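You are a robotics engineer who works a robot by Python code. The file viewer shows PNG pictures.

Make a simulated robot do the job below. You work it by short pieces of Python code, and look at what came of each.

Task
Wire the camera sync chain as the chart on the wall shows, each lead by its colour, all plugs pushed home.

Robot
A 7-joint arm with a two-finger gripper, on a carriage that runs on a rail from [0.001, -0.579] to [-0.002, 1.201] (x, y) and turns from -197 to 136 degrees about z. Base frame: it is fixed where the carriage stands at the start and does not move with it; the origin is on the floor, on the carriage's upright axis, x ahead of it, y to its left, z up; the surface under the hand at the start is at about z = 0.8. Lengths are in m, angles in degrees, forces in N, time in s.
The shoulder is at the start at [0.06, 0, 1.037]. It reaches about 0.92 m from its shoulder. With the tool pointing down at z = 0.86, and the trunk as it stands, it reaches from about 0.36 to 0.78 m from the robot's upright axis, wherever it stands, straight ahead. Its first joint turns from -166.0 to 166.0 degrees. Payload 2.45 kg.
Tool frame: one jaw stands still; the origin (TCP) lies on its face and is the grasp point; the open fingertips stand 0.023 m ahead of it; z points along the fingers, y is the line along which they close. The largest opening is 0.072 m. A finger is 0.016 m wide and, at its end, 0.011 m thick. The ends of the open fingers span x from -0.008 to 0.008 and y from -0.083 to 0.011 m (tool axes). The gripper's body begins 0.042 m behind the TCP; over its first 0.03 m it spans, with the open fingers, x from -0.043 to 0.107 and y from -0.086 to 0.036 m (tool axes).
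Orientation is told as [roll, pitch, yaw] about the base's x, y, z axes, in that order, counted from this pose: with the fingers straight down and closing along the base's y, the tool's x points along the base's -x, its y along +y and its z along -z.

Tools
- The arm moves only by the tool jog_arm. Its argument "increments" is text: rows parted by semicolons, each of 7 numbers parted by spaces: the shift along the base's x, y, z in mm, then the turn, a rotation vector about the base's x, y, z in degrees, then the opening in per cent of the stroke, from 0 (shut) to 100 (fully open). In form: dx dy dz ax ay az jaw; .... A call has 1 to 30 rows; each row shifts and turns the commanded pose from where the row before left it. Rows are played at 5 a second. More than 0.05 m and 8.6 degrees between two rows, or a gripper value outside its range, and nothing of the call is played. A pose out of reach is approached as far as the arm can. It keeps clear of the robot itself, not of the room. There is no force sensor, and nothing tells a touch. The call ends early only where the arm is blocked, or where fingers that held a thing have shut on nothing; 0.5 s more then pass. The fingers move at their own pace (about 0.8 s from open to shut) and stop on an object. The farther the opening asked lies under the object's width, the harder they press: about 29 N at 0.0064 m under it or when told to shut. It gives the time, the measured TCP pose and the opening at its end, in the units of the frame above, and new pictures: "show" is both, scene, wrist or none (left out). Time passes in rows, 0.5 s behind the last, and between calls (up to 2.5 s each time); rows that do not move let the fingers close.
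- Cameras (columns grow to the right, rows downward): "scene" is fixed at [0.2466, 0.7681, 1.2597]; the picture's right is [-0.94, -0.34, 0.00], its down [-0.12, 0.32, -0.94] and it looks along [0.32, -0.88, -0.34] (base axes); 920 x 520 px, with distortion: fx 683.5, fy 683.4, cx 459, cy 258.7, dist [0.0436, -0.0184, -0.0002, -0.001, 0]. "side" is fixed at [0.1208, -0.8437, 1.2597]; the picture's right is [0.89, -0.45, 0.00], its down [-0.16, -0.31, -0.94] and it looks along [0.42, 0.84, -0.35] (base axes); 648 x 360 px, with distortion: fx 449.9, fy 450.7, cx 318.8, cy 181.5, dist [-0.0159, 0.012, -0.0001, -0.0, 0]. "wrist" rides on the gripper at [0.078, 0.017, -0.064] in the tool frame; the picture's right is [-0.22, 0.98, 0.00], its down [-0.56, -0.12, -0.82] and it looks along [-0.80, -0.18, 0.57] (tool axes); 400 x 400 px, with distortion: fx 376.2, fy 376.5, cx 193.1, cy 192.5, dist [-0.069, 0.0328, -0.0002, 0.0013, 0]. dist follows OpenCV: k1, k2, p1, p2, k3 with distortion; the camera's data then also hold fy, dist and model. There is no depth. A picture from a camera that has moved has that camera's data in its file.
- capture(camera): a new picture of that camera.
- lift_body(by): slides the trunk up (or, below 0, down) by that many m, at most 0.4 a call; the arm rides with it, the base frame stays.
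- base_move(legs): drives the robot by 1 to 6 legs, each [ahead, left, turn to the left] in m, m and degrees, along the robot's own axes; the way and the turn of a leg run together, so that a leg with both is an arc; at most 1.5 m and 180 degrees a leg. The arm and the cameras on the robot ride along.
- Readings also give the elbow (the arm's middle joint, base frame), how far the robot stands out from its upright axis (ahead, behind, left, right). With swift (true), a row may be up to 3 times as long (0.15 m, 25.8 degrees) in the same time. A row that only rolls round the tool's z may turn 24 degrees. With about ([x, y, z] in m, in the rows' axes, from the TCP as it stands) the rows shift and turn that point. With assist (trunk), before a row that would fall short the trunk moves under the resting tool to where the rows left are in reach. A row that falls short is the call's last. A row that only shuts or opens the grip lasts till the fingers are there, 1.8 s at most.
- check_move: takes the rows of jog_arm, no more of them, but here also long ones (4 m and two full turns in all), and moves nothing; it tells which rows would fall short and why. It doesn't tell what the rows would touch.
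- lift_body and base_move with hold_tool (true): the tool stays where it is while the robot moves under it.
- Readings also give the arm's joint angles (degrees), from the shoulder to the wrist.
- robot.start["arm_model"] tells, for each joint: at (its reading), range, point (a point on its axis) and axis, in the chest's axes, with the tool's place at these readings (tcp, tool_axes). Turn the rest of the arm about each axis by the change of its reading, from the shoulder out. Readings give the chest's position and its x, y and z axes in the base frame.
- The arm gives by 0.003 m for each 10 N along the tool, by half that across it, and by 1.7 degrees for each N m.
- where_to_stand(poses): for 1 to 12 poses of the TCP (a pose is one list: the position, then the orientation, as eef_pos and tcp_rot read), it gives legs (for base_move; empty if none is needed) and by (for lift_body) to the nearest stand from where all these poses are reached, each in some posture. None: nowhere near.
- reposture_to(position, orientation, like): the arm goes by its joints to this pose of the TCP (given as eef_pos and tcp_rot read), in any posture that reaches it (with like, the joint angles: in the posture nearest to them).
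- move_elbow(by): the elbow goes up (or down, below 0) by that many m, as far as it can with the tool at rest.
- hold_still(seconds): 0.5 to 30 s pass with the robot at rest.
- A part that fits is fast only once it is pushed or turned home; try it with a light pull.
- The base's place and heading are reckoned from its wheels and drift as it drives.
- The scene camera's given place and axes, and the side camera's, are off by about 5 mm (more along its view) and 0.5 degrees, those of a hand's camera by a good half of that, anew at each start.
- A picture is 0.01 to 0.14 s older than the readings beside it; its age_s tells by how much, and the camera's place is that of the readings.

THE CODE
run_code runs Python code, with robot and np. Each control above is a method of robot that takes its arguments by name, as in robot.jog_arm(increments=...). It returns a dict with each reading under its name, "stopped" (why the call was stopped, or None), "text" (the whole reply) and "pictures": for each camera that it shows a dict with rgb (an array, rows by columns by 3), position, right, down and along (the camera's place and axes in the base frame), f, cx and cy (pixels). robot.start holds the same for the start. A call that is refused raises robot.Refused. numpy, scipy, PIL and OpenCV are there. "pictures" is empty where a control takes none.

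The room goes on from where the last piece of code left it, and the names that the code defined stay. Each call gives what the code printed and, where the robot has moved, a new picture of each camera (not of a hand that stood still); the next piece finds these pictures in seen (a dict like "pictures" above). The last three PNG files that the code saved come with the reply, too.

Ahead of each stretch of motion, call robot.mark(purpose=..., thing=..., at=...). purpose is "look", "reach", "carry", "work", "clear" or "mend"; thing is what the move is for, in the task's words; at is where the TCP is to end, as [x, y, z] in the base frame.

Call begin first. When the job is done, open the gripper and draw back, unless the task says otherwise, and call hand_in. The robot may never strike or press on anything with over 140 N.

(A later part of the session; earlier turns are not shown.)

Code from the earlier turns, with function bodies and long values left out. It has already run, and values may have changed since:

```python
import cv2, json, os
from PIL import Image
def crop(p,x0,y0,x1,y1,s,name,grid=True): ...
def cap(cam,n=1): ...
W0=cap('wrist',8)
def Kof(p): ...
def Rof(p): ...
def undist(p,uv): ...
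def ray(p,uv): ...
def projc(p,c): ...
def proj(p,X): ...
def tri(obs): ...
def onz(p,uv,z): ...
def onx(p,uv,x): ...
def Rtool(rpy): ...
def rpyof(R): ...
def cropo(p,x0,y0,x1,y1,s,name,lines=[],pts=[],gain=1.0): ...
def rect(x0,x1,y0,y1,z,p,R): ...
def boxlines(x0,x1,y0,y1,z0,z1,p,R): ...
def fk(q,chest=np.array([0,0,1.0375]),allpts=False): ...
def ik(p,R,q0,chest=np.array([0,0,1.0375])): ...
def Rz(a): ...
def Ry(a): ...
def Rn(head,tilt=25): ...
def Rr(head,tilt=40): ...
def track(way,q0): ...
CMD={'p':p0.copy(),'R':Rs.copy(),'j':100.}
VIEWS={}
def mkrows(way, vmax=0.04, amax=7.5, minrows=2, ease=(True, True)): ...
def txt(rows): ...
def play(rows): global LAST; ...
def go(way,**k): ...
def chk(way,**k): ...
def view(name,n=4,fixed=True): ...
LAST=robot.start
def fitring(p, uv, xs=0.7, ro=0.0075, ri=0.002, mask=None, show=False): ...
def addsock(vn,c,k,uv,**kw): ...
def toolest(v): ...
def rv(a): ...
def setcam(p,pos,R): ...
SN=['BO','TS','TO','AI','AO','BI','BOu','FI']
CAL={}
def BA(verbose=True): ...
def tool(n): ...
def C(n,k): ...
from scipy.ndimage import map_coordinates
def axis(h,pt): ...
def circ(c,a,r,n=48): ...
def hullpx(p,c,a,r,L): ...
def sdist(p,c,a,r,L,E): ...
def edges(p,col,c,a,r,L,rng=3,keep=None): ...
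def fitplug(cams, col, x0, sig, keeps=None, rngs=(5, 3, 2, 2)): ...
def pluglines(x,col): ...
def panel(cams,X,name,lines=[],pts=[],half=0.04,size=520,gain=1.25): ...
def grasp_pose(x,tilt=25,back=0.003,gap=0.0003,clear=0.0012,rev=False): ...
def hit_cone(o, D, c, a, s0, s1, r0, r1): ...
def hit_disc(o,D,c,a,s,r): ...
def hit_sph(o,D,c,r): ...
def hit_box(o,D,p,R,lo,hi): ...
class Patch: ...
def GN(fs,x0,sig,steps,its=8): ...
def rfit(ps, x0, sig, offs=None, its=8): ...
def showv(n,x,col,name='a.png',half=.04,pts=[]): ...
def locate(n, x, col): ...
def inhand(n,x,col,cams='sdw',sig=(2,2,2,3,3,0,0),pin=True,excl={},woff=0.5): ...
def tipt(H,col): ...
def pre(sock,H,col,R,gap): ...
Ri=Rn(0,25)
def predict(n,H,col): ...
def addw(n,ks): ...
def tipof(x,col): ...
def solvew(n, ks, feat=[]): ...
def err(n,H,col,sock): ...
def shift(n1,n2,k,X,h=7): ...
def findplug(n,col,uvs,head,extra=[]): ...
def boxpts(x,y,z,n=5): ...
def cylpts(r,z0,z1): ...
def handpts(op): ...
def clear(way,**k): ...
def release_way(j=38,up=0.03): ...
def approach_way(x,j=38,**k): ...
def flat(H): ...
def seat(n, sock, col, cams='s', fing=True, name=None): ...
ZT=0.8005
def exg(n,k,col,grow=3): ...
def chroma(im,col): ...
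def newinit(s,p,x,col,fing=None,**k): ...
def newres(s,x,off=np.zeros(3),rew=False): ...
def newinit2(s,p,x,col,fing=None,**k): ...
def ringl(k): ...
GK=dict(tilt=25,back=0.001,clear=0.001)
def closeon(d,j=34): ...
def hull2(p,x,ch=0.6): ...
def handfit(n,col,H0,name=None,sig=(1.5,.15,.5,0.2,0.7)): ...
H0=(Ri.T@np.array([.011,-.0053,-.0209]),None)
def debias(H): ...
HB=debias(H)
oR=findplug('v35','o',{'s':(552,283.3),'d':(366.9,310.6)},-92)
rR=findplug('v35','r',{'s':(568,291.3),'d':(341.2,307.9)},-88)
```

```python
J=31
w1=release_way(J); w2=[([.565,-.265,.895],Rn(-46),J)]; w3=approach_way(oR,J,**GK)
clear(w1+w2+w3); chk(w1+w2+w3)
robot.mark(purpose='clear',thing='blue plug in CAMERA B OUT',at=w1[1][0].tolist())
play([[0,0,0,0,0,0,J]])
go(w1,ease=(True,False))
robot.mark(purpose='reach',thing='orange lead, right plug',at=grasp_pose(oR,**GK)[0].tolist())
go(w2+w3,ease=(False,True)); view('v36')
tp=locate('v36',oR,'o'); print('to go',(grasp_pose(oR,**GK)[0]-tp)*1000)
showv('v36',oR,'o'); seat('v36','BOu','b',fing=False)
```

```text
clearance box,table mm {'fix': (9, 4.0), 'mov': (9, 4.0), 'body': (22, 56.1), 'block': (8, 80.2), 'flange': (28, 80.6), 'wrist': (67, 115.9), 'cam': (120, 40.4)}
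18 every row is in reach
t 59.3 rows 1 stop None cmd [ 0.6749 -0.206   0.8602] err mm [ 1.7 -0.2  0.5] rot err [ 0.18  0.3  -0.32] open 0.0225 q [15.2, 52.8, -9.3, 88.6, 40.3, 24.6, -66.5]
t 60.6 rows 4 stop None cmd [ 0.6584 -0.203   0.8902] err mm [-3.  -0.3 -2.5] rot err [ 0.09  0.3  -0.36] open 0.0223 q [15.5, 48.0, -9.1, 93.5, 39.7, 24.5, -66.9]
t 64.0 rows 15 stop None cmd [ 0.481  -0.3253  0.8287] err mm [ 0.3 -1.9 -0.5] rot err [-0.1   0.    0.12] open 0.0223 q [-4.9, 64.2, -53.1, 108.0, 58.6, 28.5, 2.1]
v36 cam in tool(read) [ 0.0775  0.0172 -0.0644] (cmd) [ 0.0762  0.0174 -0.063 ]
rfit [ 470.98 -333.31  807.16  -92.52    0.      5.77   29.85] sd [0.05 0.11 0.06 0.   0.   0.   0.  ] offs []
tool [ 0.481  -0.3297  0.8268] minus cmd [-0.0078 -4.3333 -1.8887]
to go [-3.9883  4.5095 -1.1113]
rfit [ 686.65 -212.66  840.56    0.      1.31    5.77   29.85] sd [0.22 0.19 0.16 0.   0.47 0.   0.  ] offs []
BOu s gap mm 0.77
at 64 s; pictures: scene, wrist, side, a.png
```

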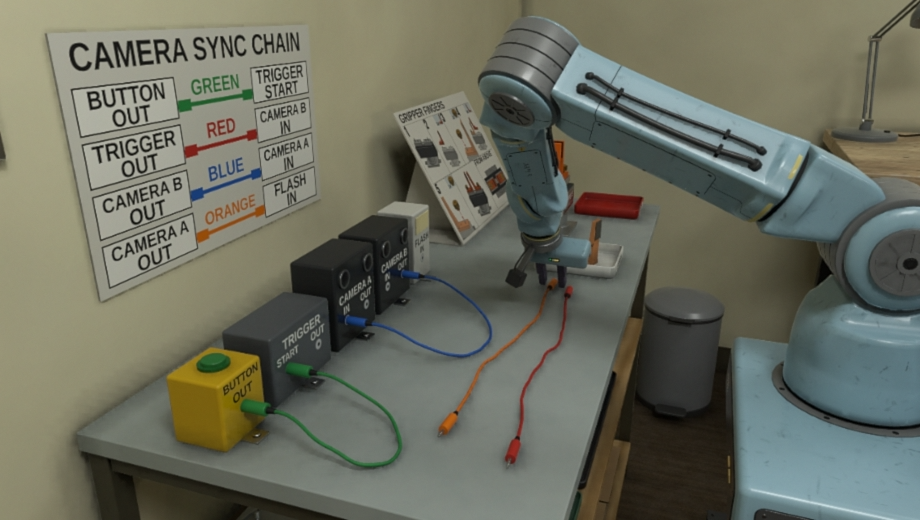

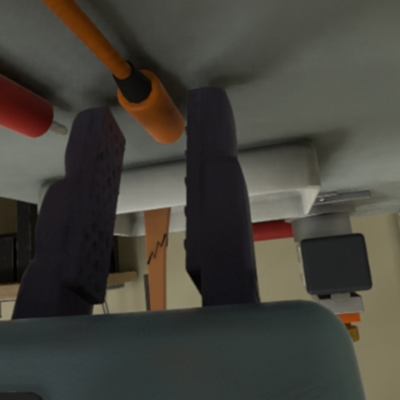

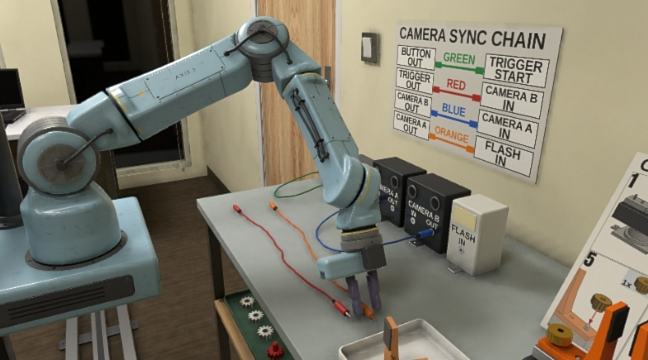

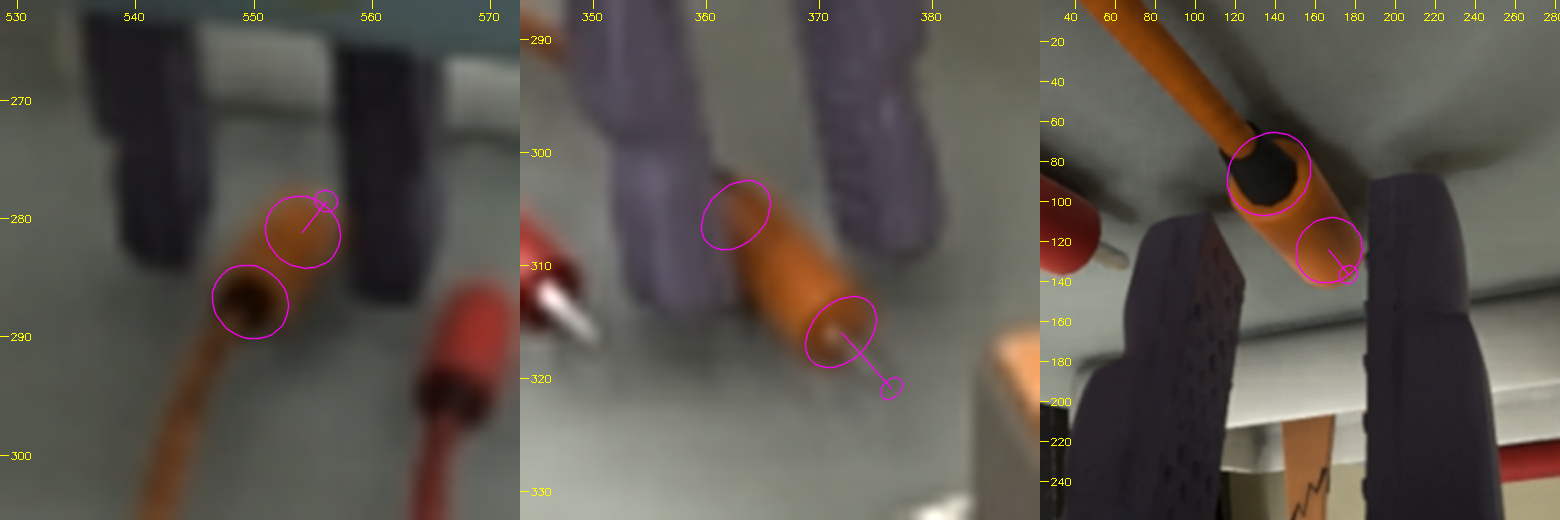

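```python
Patch.__init__=newinit
oR[2]=806.25; tp=locate('v36',oR,'o'); d=(grasp_pose(oR,**GK)[0]-tp)*1000; print('to go',d)
closeon([-4.1,2.8,-2.2],J); view('v37')
HO=debias(handfit('v37','o',H0,'a.png')); print(predict('v37',HO,'o'))
assert 0.0095<LAST['opening']<0.0118
pp=pre('FI',HO,'o',Ri,0.005)+[0,0.001,0]; print(pp)
way=[(CMD['p']+[0.006,0.004,0.025],Rn(-86),0,0.02),([.575,-.298,.885],Rn(-38),0),(pp+[-0.020,0,0.004],Rn(-1),0),(pp+[-0.010,0,0],Ri,0,0.010),(pp,Ri,0,0.007)]
clear(way); chk(way)
robot.mark(purpose='carry',thing='orange lead plug to FLASH IN',at=pp.tolist())
go(way); view('v38',8); H=debias(handfit('v38','o',H0,'b.png')); e=err('v38',H,'o','FI')
y=predict('v38',H,'o'); panel([C('v38',k) for k in 'sd'],y[:3]/1000+[0.01,0,0],'c.png',pluglines(y,'o')[:3],half=.04,size=700,gain=1.5)
```

```text
rfit [ 470.59 -335.1   806.58  -92.52    0.      5.77   29.85] sd [0.03 0.07 0.03 0.   0.   0.   0.  ] offs []
tool [ 0.4814 -0.3279  0.828 ] minus cmd [ 0.3838 -2.5371 -0.7599]
to go [-4.391   2.4614 -2.2401]
t 65.1 rows 3 stop None cmd [ 0.4769 -0.3225  0.8265] err mm [-0.5 -1.2 -0. ] rot err [0.   0.09 0.08] open 0.0107 q [-4.9, 63.7, -52.4, 109.2, 59.7, 27.3, 1.3]
v37 cam in tool(read) [ 0.0773  0.0167 -0.063 ] (cmd) [ 0.0763  0.0161 -0.0625]
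handfit [ 11.08  -5.34 -20.2   -0.08   0.69] [0.43 0.12 0.2  0.18 0.38] 99 tip [ 39.7   -5.38 -19.85]
[ 470.3803 -335.6954  805.5883  -92.5172    0.7374    5.77     29.85  ]
[ 0.6573 -0.2909  0.8605]
clearance box,table mm {'fix': (27, 7.7), 'mov': (27, 7.7), 'body': (40, 59.9), 'block': (25, 83.9), 'flange': (44, 84.3), 'wrist': (76, 119.6), 'cam': (137, 44.2)}
18 every row is in reach
t 69.2 rows 18 stop None cmd [ 0.6573 -0.2909  0.8605] err mm [-0.2 -3.5  0.6] rot err [ 0.18 -0.1  -0.32] open 0.0107 q [23.9, 55.1, -9.2, 83.5, 39.2, 30.7, -75.2]
v38 cam in tool(read) [ 0.0782  0.0187 -0.0641] (cmd) [ 0.0781  0.0157 -0.0646]
handfit [ 11.62  -5.32 -20.44  -0.03   0.32] [0.42 0.12 0.2  0.18 0.38] 98 tip [ 40.24  -5.34 -20.28]
plug [ 669.6  -298.55  839.77   -0.28    0.42    5.77   29.85] tip-sock [-4.08 -1.35 -0.25]
at 69 s; pictures: scene, wrist, side, a.png, b.png, c.png
```

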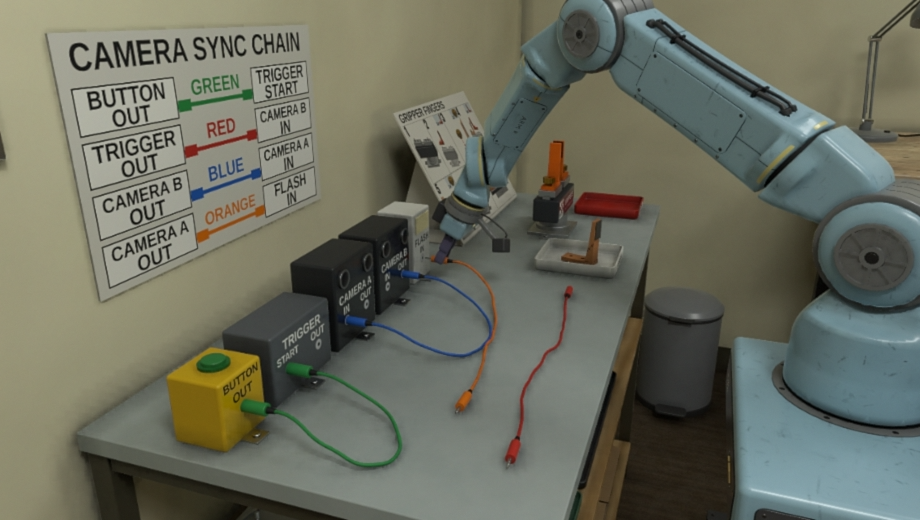

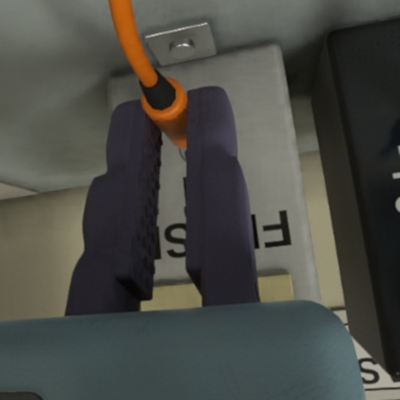

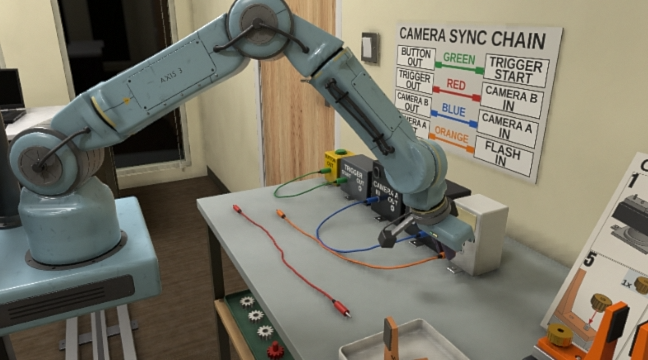

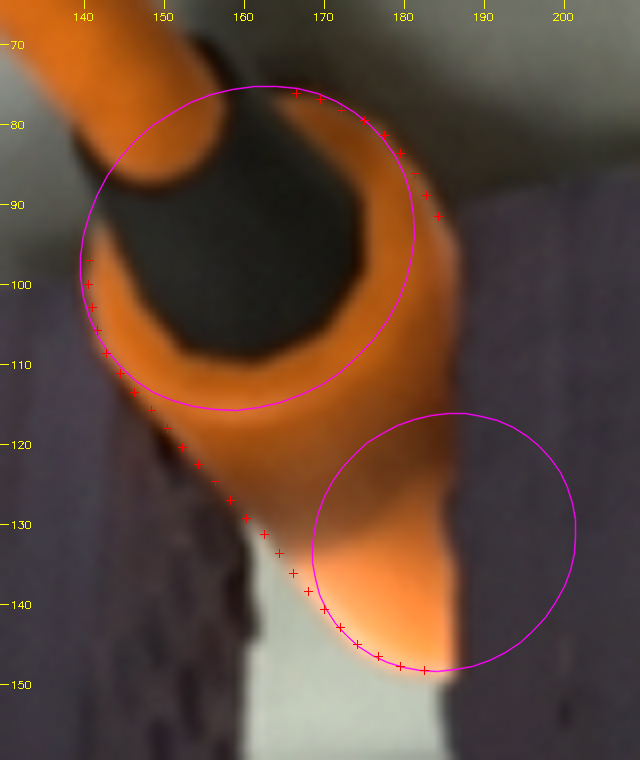

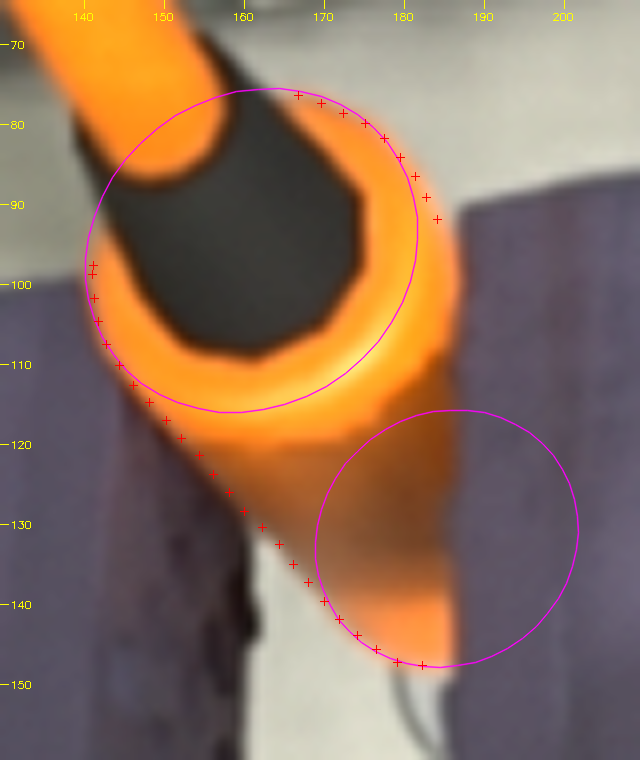

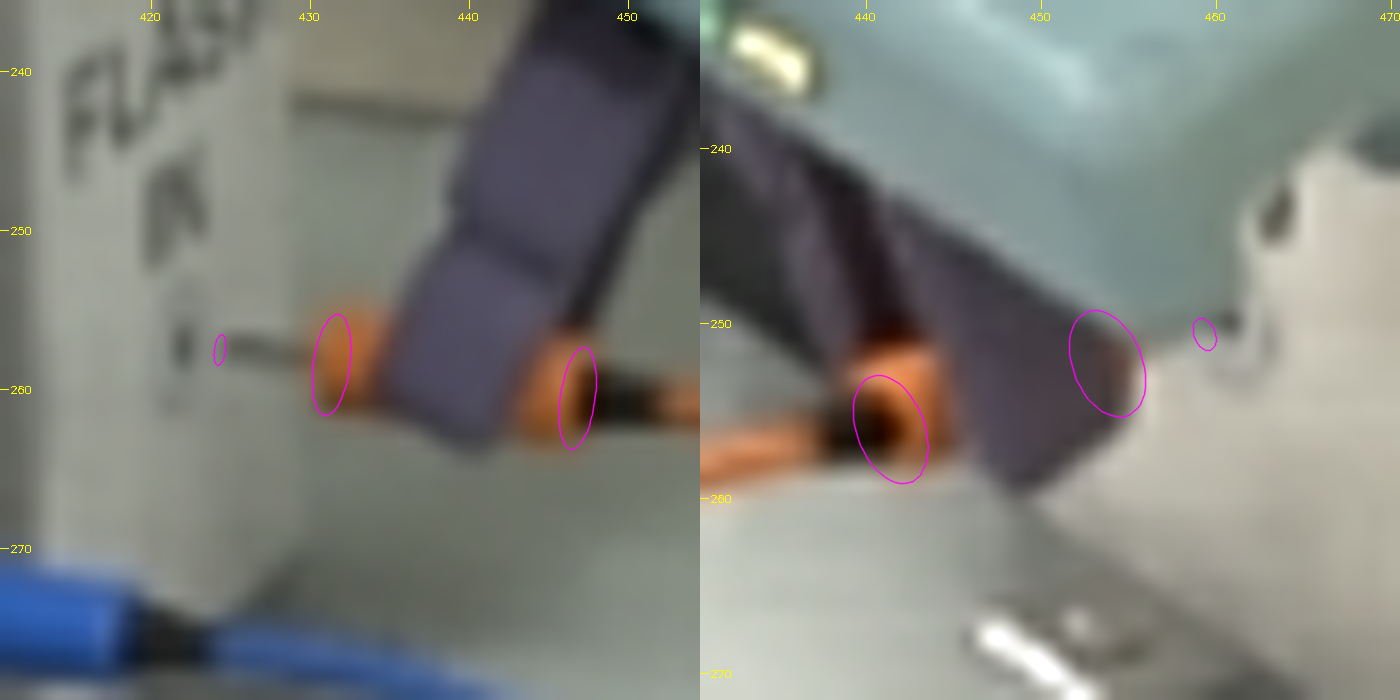

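```python
def wmask(n):
    m=np.zeros((400,400),np.uint8); op=VIEWS[n]['r']['opening']
    cv2.fillPoly(m,[np.array([(183,86),(222,82),(236,110),(242,160),(254,200),(262,300),(183,310)])],1)
    cv2.fillPoly(m,[np.array([(0,316),(305,296),(340,312),(370,399),(0,399)])],1)
    U=projc(W0,(boxpts((-.009,.009),(-op-.015,-op),(-.03,.0235),3)-CAL['wp'])@CAL['wR']); cv2.fillConvexPoly(m,cv2.convexHull(U.astype(np.int32)),1)
    im=VIEWS[n]['w']['rgbf']; r,g,b=im[...,0],im[...,1],im[...,2]
    m[(b-r>25)|(r-g>25)|(g-np.maximum(r,b)>20)]=1; m[:2]=1; m[:,:2]=1; m[:,-2:]=1
    return cv2.dilate(m,np.ones((7,7)))>0
def planar(n,refs,yr,zr=(0.825,0.905),name=None):
    st=0.00025; ys=np.arange(yr[0],yr[1],st); zs=np.arange(zr[0],zr[1],st); Y,Z=np.meshgrid(ys,zs)
    xf=np.interp(-Y,[-CAL['P'][k][1] for k in SN],[CAL['P'][k][0] for k in SN])+0.0002; X=np.stack([xf,Y,Z],-1).reshape(-1,3)
    def samp(n,p,G=None):
        U=proj(p,X); I=map_coordinates(VIEWS[n]['w']['rgbf'].mean(2) if G is None else G,[U[:,1],U[:,0]],order=1).reshape(Y.shape)
        return I,U
    vis=lambda n,U:(map_coordinates(wmask(n).astype(float),[U[:,1],U[:,0]],order=0,cval=1)<.5).reshape(Y.shape)
    T0=toolest(VIEWS[n]); G=VIEWS[n]['w']['rgbf'].mean(2).astype(float); outs=[]
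    def cam(x):
        p,R=T0[0]+x[:3]/1000,rv(x[3:6])@T0[1]; return setcam(W0,p+R@CAL['wp'],R@CAL['wR'])
    for ref in refs:
        A,U=samp(ref,C(ref,'w')); B,V=samp(n,cam(np.zeros(6))); m=vis(ref,U)&vis(n,V); mf=m.astype(float)
        gb=lambda I,s:cv2.GaussianBlur(I*mf,(0,0),s)/(cv2.GaussianBlur(mf,(0,0),s)+1e-6)
        def nrm(I):
            h=(gb(I,3)-gb(I,14))[m]; return h/h.std()
        a=nrm(A)
        f=lambda x,_:(nrm(samp(n,cam(x),G)[0])-a)/2.5
        x,sd=GN(f,np.zeros(6),[.5,.7,.7,.06,.06,.06],[.15,.15,.15,.03,.03,.03],its=5); B=samp(n,cam(x),G)[0]
        print(ref,'corr',x.round(2),'sd',sd[:3].round(2),'ncc',(nrm(B)*a).mean().round(3),m.sum()); outs.append(x)
        if name: Image.fromarray(np.clip(np.hstack([A*m,B*m])[::-1,::-1]*1.4,0,255).astype(np.uint8)).save(name)
    x=np.mean(outs,0); CAL['T'][n]=(T0[0]+x[:3]/1000,rv(x[3:])@T0[1]); print('tool-cmd',((CAL['T'][n][0]-VIEWS[n]['cmd']['p'])*1000).round(2))
planar('v38',['v0','v30'],(-.328,-.266),(0.835,0.905),'a.png'); HO=H; e=err('v38',HO,'o','FI')
cropo(C('v38','w'),160,120,210,180,12,'b.png',[circ(CAL['P']['FI'],np.array([1.,0,0]),r) for r in(.0071,.008)],[],1.5)
```

```text
v0 corr [ 1.21  0.28  0.15 -0.07  0.01  0.01] sd [0.17 0.06 0.05] ncc 0.81 19261
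v30 corr [-0.28  0.35  0.07 -0.02 -0.    0.  ] sd [0.38 0.08 0.06] ncc 0.608 8838
tool-cmd [ 0.83 -1.99  0.24]
plug [ 670.06 -298.25  839.88   -0.28    0.42    5.77   29.85] tip-sock [-3.62 -1.05 -0.14]
at 69 s; pictures: a.png, b.png
```

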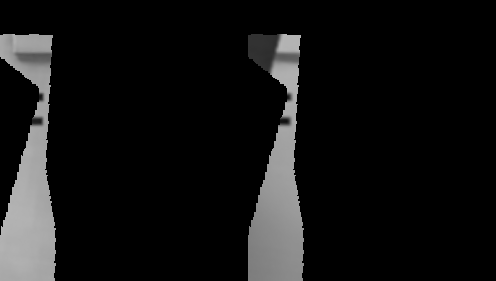

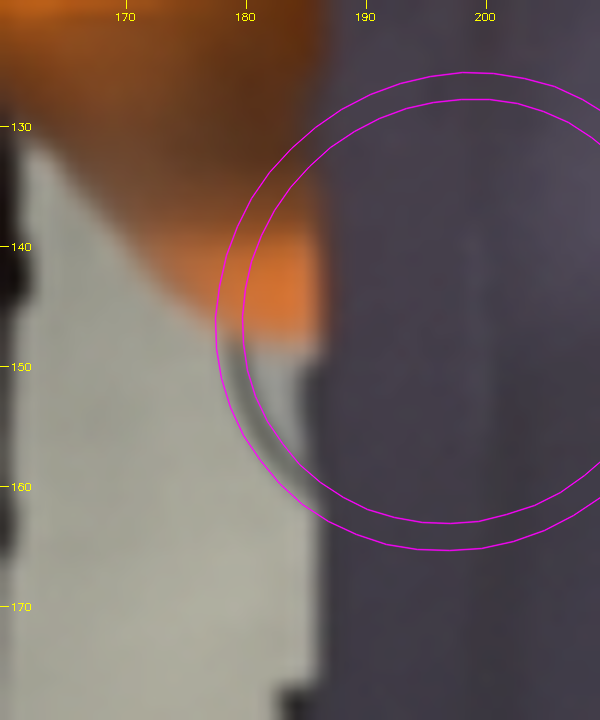

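```python
robot.mark(purpose='work',thing='orange lead plug into FLASH IN',at=(CMD['p']+[0.018,0.001,0]).tolist())
play([[2.4,1.0,0.1,0,0,0,0]]); view('v39'); planar('v39',['v38'],(-.328,-.266),(0.835,0.90)); e=err('v39',HO,'o','FI')
if np.hypot(e[1],e[2])<1.0:
    play([[2,-e[1]*.5,-e[2]*.5,0,0,0,0],[2.5,0,0,0,0,0,0],[2.5,0,0,0,0,0,0]]); view('v40'); planar('v40',['v38'],(-.328,-.266),(0.835,0.90)); e=err('v40',debias(handfit('v40','o',H0)),'o','FI')
```

```text
t 69.8 rows 1 stop None cmd [ 0.6597 -0.2899  0.8606] err mm [-0.2 -2.6  0.7] rot err [ 0.27 -0.1  -0.17] open 0.0107 q [23.6, 55.2, -9.4, 83.2, 39.1, 30.8, -74.9]
v39 cam in tool(read) [ 0.0785  0.0184 -0.0641] (cmd) [ 0.0784  0.016  -0.0647]
v38 corr [ 0.02  0.43 -0.26  0.   -0.    0.  ] sd [0.22 0.06 0.05] ncc 0.99 16003
tool-cmd [ 0.19 -1.43  0.01]
plug [ 671.82 -296.68  839.75   -0.23    0.4     5.77   29.85] tip-sock [-1.86  0.55 -0.28]
t 70.7 rows 3 stop None cmd [ 0.6667 -0.2901  0.8607] err mm [ 0.2 -3.6 -0.2] rot err [ 0.27 -0.   -0.07] open 0.0107 q [23.1, 56.1, -10.2, 81.2, 38.0, 32.4, -74.0]
v40 cam in tool(read) [ 0.079   0.0176 -0.066 ] (cmd) [ 0.0789  0.014  -0.0658]
v38 corr [ 0.37  0.85  0.04 -0.   -0.    0.  ] sd [0.24 0.05 0.05] ncc 0.982 16305
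tool-cmd [ 0.18 -2.24  0.02]
handfit [ 11.59  -5.31 -20.44  -0.05   0.5 ] [0.42 0.12 0.2  0.18 0.38] 98 tip [ 40.22  -5.34 -20.19]
plug [ 678.77 -297.7   839.87   -0.1     0.47    5.77   29.85] tip-sock [ 5.09 -0.41 -0.13]
at 71 s; pictures: scene, wrist, side
```

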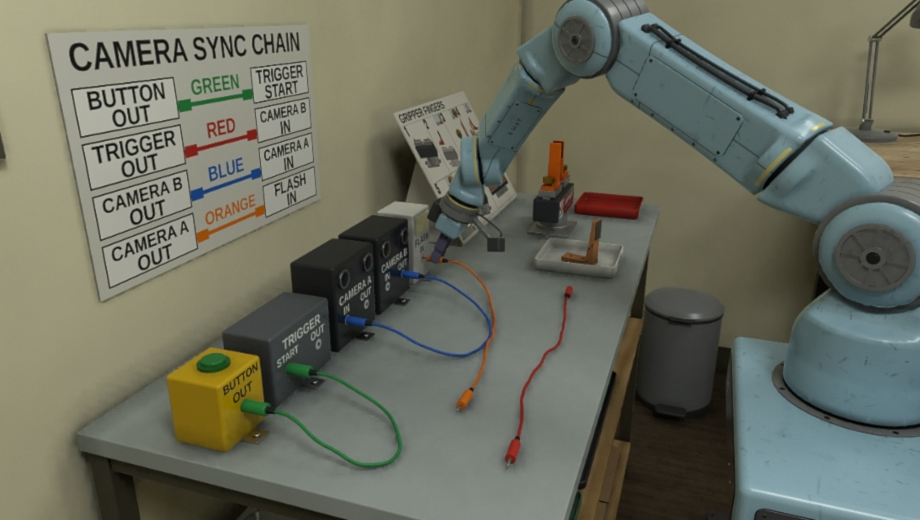

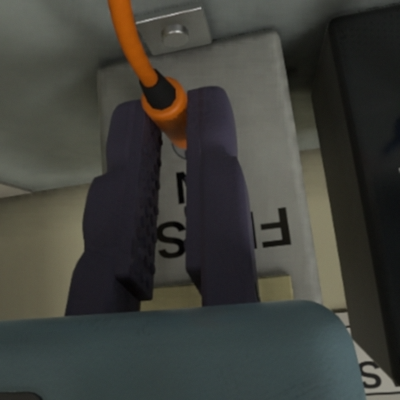

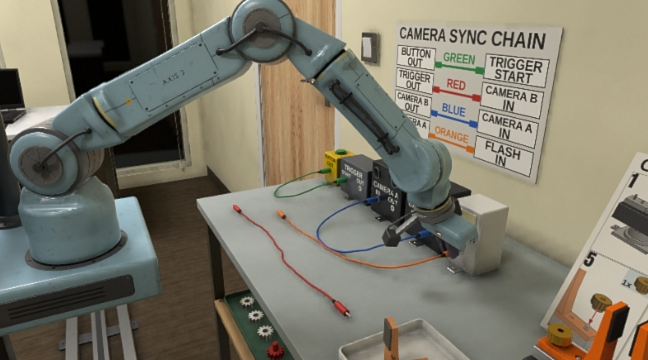

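```python
def home(depth):
    D=14.2-depth+4.7; play([[D*f,0,0,0,0,0,0] for f in(.3,.32,.24,.14)])
home(e[0]); view('v41',8); planar('v41',['v40'],(-.328,-.266),(0.835,0.90)); e=err('v41',debias(handfit('v41','o',H0)),'o','FI')
seat('v41','FI','o','s',name='a.png')
Image.fromarray(np.hstack([cv2.resize(np.clip(VIEWS[n]['w']['rgbf'][115:175,150:200]*g,0,255).astype(np.uint8),None,fx=10,fy=10,interpolation=cv2.INTER_CUBIC) for n,g in[('v34',2),('v41',1.5)]])).save('b.png')
```

```text
t 71.9 rows 4 stop None cmd [ 0.6805 -0.2901  0.8607] err mm [-3.5 -2.1 -0.1] rot err [ 0.36  0.3  -0.43] open 0.0107 q [21.8, 57.3, -11.8, 78.4, 36.6, 34.4, -71.8]
v41 cam in tool(read) [ 0.0792  0.0171 -0.0649] (cmd) [ 0.0819  0.0156 -0.0667]
v40 corr [-0.06  0.34  0.14  0.01 -0.   -0.  ] sd [0.23 0.04 0.04] ncc 0.983 14507
tool-cmd [-4.14 -2.02  0.25]
handfit [ 11.54  -5.31 -20.43  -0.05   0.61] [0.42 0.12 0.2  0.18 0.38] 98 tip [ 40.16  -5.34 -20.13]
plug [ 688.06 -297.54  840.03   -0.46    0.27    5.77   29.85] tip-sock [14.38 -0.42 -0.06]
rfit [ 687.91 -297.35  840.41    0.      0.42    5.77   29.85] sd [0.25 0.19 0.19 0.   0.57 0.   0.  ] offs []
FI s gap mm -0.53
at 72 s; pictures: scene, wrist, side, a.png, b.png
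```

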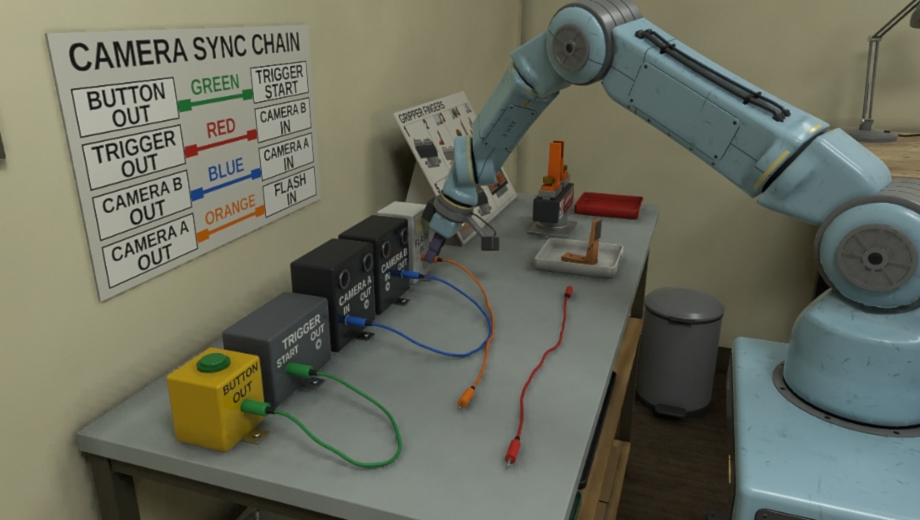

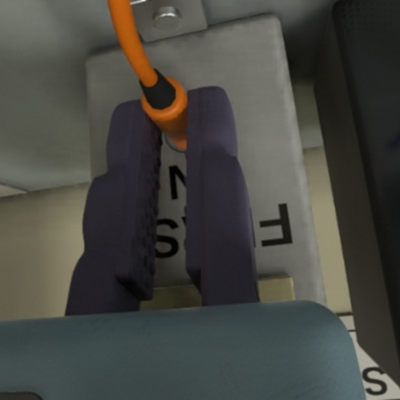

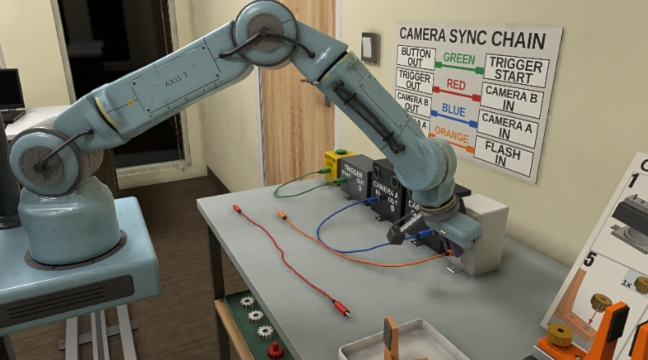

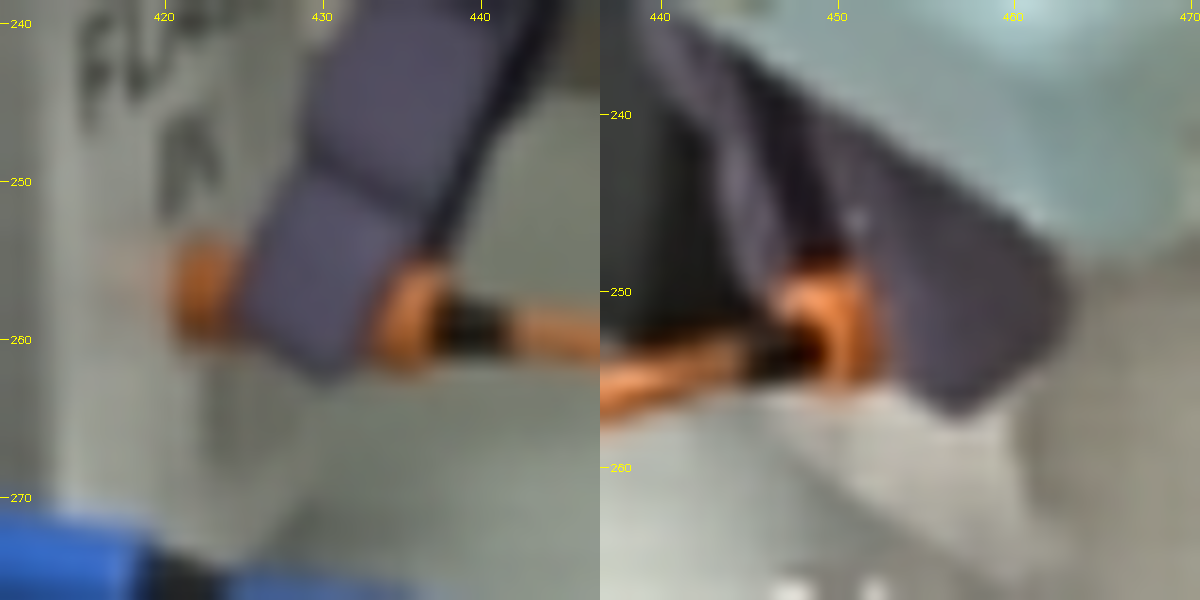

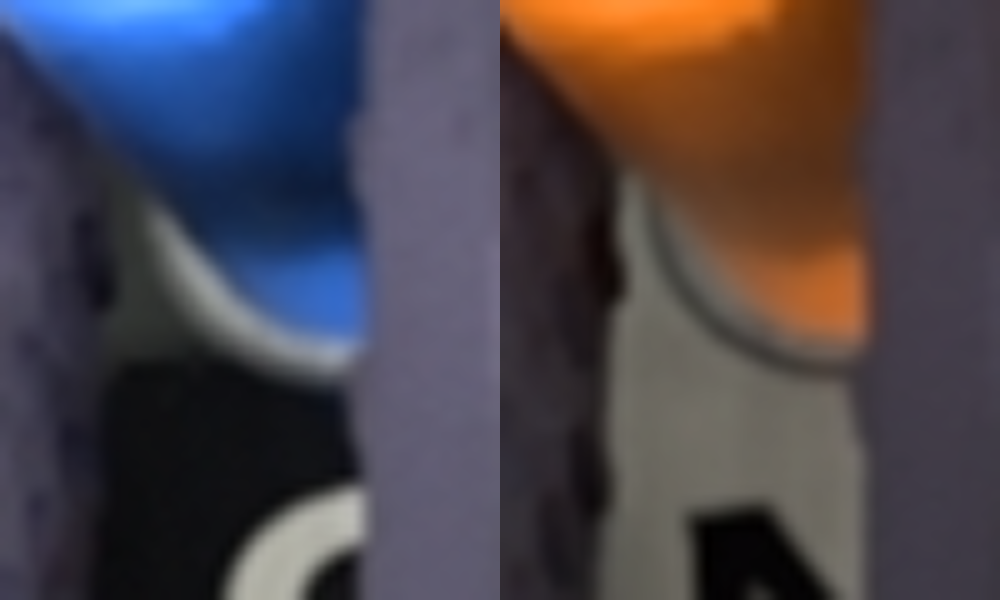

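```python
robot.mark(purpose='work',thing='light pull on orange plug in FLASH IN',at=(CMD['p']-[0.0057,0,0]).tolist())
play([[-3,0,0,0,0,0,0],[-2.7,0,0,0,0,0,0]]); view('v42',8); planar('v42',['v41'],(-.328,-.266),(0.835,0.90)); e=err('v42',HO,'o','FI')
print(shift('v41','v42','s',CAL['P']['FI']-[0.036,0,0],4),shift('v41','v42','d',CAL['P']['FI']-[0.036,0,0],4))
oL=findplug('v42','o',{'s':(466.5,397.5),'d':(285,217)},85)
panel([C('v42',k) for k in 'sd'],oL[:3]/1000,'a.png',pluglines(oL,'o'),half=.06,size=600)
J=33; w1=release_way(J); w2=[([.57,-.12,.905],Rn(40),J)]; w3=approach_way(oL,J,**GK)
clear(w1+w2+w3); chk(w1+w2+w3)
```

```text
t 72.5 rows 2 stop None cmd [ 0.6748 -0.2901  0.8607] err mm [ 2.  -2.  -0.3] rot err [ 0.09 -0.1  -0.36] open 0.0107 q [22.2, 57.0, -11.1, 79.2, 37.3, 33.2, -72.4]
v42 cam in tool(read) [ 0.0787  0.0166 -0.0646] (cmd) [ 0.0771  0.0152 -0.0633]
v41 corr [-0.06  0.27  0.63  0.01 -0.    0.  ] sd [0.17 0.04 0.04] ncc 0.999 15584
tool-cmd [ 1.44 -1.92 -0.01]
plug [ 688.19 -297.51  839.88   -0.37    0.41    5.77   29.85] tip-sock [14.51 -0.36 -0.14]
(-0.13, array([0.05, 0.15])) (0.01, array([0.03, 0.08]))
rfit [489.24  66.6  806.69  89.12   0.     5.77  29.85] sd [0.08 0.18 0.11 0.17 0.   0.   0.  ] offs []
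rfit [489.65  69.75 806.09  88.99   0.     5.77  29.85] sd [0.07 0.17 0.12 0.16 0.   0.   0.  ] offs []
clearance box,table mm {'fix': (9, 4.0), 'mov': (9, 4.0), 'body': (22, 56.1), 'block': (8, 80.2), 'flange': (28, 80.6), 'wrist': (67, 115.9), 'cam': (120, 40.4)}
18 every row is in reach
at 73 s; pictures: scene, wrist, side, a.png
```

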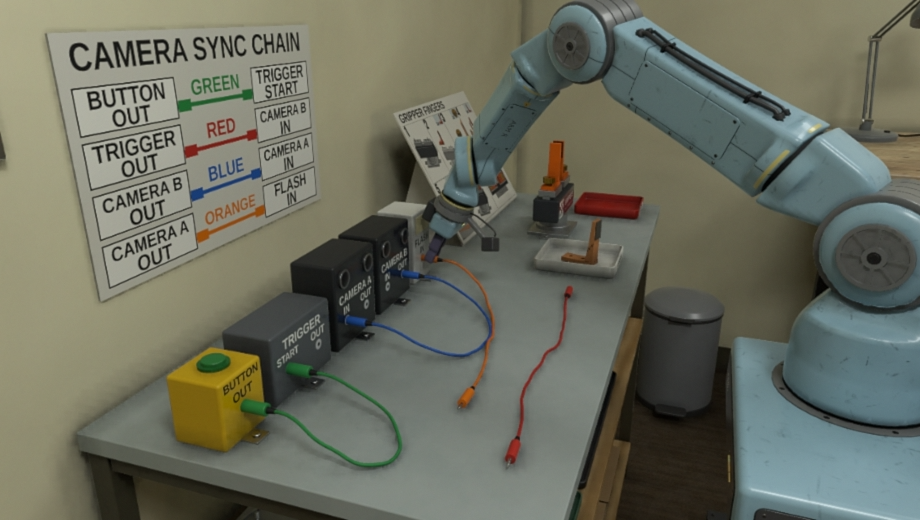

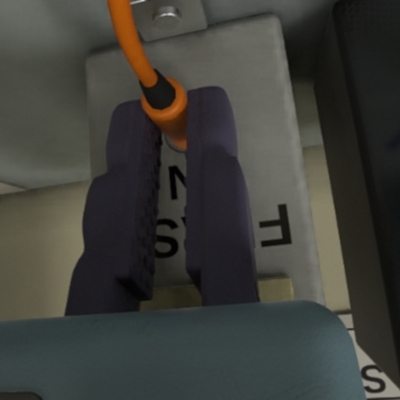

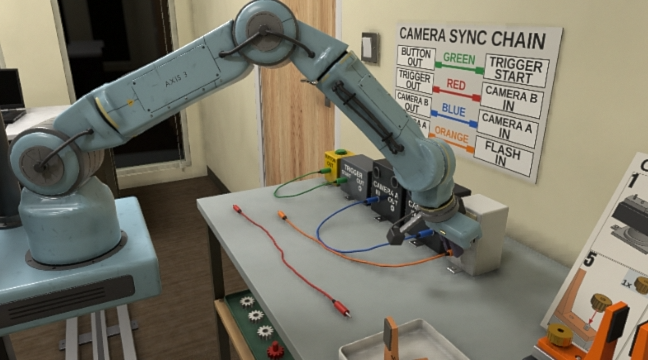

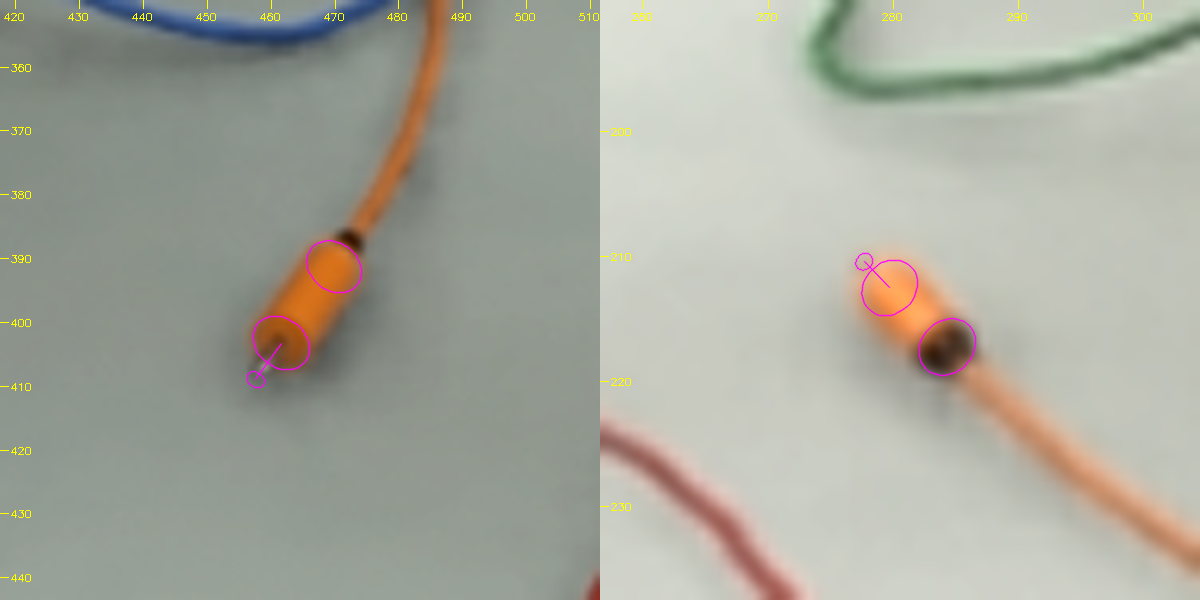

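```python
oL,_=rfit([Patch(C('v42',k),oL,'o',lum=.15) for k in 'sd'],oL,[5,5,.3,5,0,0,0]); w3=approach_way(oL,J,**GK)
robot.mark(purpose='clear',thing='orange plug in FLASH IN',at=w1[1][0].tolist())
play([[0,0,0,0,0,0,J]])
go(w1,ease=(True,False))
robot.mark(purpose='reach',thing='orange lead, other plug',at=grasp_pose(oL,**GK)[0].tolist())
go(w2+w3,ease=(False,True)); view('v43')
tp=locate('v43',oL,'o'); d=(grasp_pose(oL,**GK)[0]-tp)*1000; print('to go',d)
showv('v43',oL,'o')
```

```text
rfit [489.68  69.84 806.02  89.     0.     5.77  29.85] sd [0.07 0.17 0.1  0.16 0.   0.   0.  ] offs []
t 73.3 rows 1 stop None cmd [ 0.6748 -0.2901  0.8607] err mm [ 0.3 -1.9  0.6] rot err [ 0.09 -0.1  -0.36] open 0.0241 q [22.2, 56.8, -10.9, 79.5, 37.4, 33.1, -72.5]
t 74.7 rows 4 stop None cmd [ 0.6583 -0.2871  0.8907] err mm [-0.7 -0.1  0.2] rot err [ 0.09 -0.1  -0.36] open 0.0241 q [22.5, 51.9, -10.8, 84.5, 36.7, 33.1, -73.0]
t 78.2 rows 15 stop None cmd [0.4794 0.0598 0.8287] err mm [ 0.2 -2.7 -0.6] rot err [-0.3   0.01 -0.2 ] open 0.0241 q [21.8, 47.2, 24.7, 123.3, 22.5, 17.6, -123.6]
v43 cam in tool(read) [ 0.0771  0.0177 -0.0651] (cmd) [ 0.0794  0.0178 -0.066 ]
rfit [489.38  69.92 806.15  89.     0.     5.77  29.85] sd [0.03 0.09 0.04 0.   0.   0.   0.  ] offs []
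tool [0.4797 0.0574 0.8283] minus cmd [ 0.2155 -2.433  -0.3797]
to go [ 3.7839  2.3631 -2.6203]
at 78 s; pictures: scene, wrist, side, a.png
```

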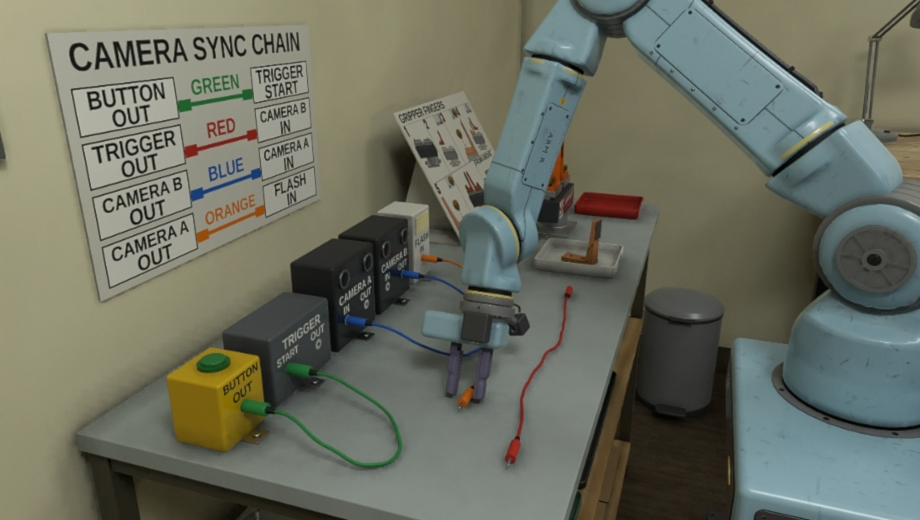

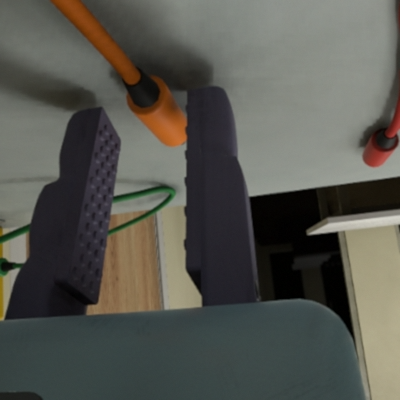

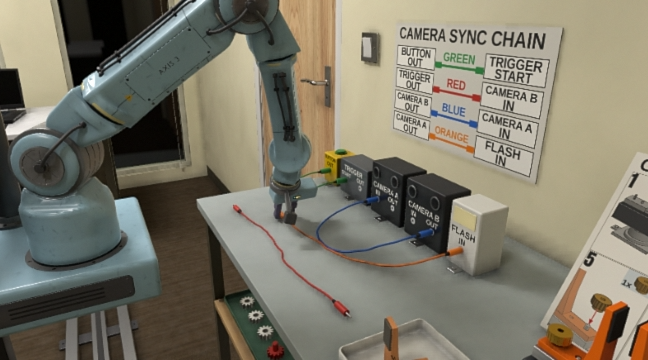

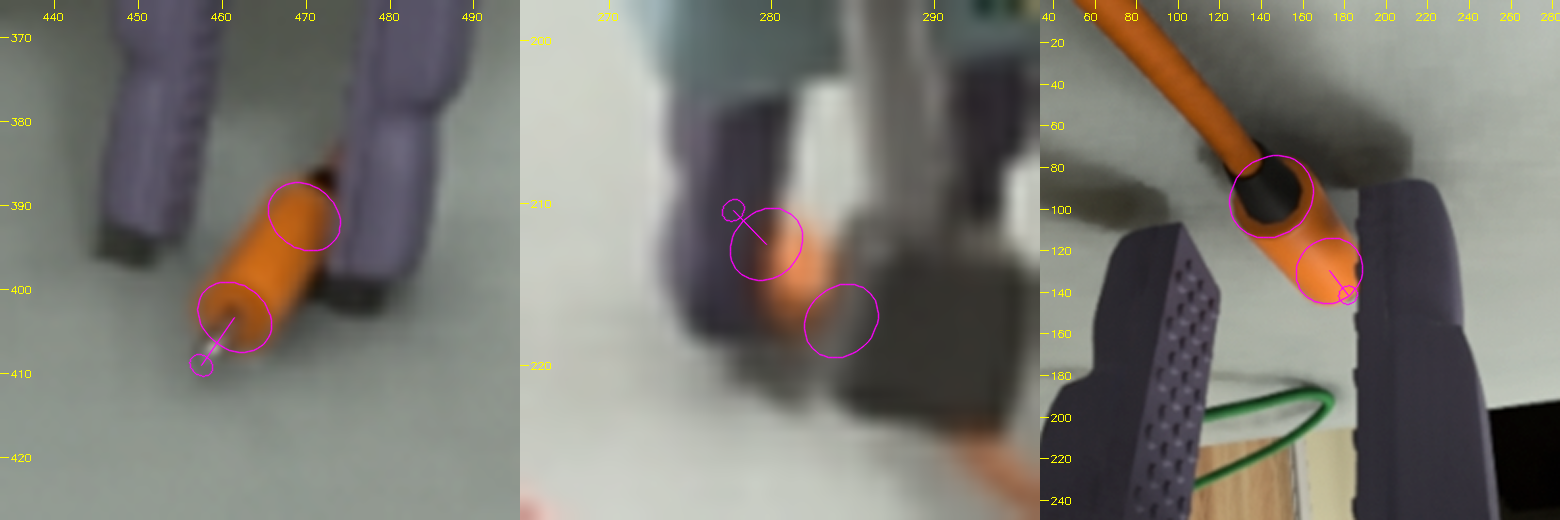

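```python
closeon([3.8,2.2,-2.4],J); view('v44')
HO=debias(handfit('v44','o',H0)); print(predict('v44',HO,'o'))
assert 0.0095<LAST['opening']<0.0118
pp=pre('AO',HO,'o',Ri,0.0055)+[0,0.0015,0]; print(pp)
way=[(CMD['p']+[0.005,-0.008,0.03],Rn(83),0,0.022),([.575,-.035,.892],Rn(36),0),(pp+[-0.020,0.001,0.005],Rn(1),0),(pp+[-0.010,0,0],Ri,0,0.010),(pp,Ri,0,0.007)]
clear(way); chk(way)
robot.mark(purpose='carry',thing='orange lead plug to CAMERA A OUT',at=pp.tolist())
go(way); view('v45',8); HO=debias(handfit('v45','o',H0,'b.png')); e=err('v45',HO,'o','AO')
solvew('v45',['BI']); e=err('v45',HO,'o','AO')
y=predict('v45',HO,'o'); panel([C('v45',k) for k in 'sd'],y[:3]/1000+[0.01,0,0],'c.png',pluglines(y,'o')[:3],half=.04,size=700,gain=1.5)
```

```text
t 79.3 rows 3 stop None cmd [0.4832 0.062  0.8263] err mm [-2.2 -0.8 -1.2] rot err [-0.3   0.01 -0.2 ] open 0.0107 q [21.2, 47.7, 24.5, 122.6, 22.5, 17.6, -123.3]
v44 cam in tool(read) [ 0.0786  0.0157 -0.0662] (cmd) [ 0.0795  0.0183 -0.0658]
handfit [  9.71  -5.37 -19.85  -0.07   1.02] [0.42 0.12 0.2  0.18 0.39] 106 tip [ 38.33  -5.41 -19.34]
[487.7455  70.27   805.4624  88.7117   0.7097   5.77    29.85  ]
[ 0.6579 -0.0706  0.8601]
clearance box,table mm {'fix': (26, 8.5), 'mov': (26, 8.5), 'body': (39, 60.6), 'block': (24, 84.6), 'flange': (43, 85.0), 'wrist': (76, 120.3), 'cam': (137, 44.9)}
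17 every row is in reach
t 83.2 rows 17 stop None cmd [ 0.6579 -0.0706  0.8601] err mm [ 1.6 -2.3 -1.4] rot err [ 0.18  0.1  -0.02] open 0.0107 q [1.1, 48.3, -10.0, 100.8, 54.8, 13.8, -65.0]
v45 cam in tool(read) [ 0.0781  0.0188 -0.0664] (cmd) [ 0.0771  0.0164 -0.0647]
handfit [  9.57  -5.4  -19.82  -0.12   1.2 ] [0.42 0.12 0.19 0.18 0.37] 105 tip [ 38.19  -5.46 -19.22]
plug [669.06 -77.85 839.2   -0.16   1.04   5.77  29.85] tip-sock [-4.37 -0.29 -0.6 ]
v45 BI [ 23.5 176.3] [ 23.62 176.23] [7.23 2.45 0.98] 2.4
corr [-0.03 -0.06  0.02 -0.   -0.   -0.  ] tool-cmd [ 1.29 -1.82 -0.57]
plug [669.03 -77.9  839.22  -0.17   1.04   5.77  29.85] tip-sock [-4.4  -0.34 -0.58]
at 83 s; pictures: scene, wrist, side, b.png, c.png
```

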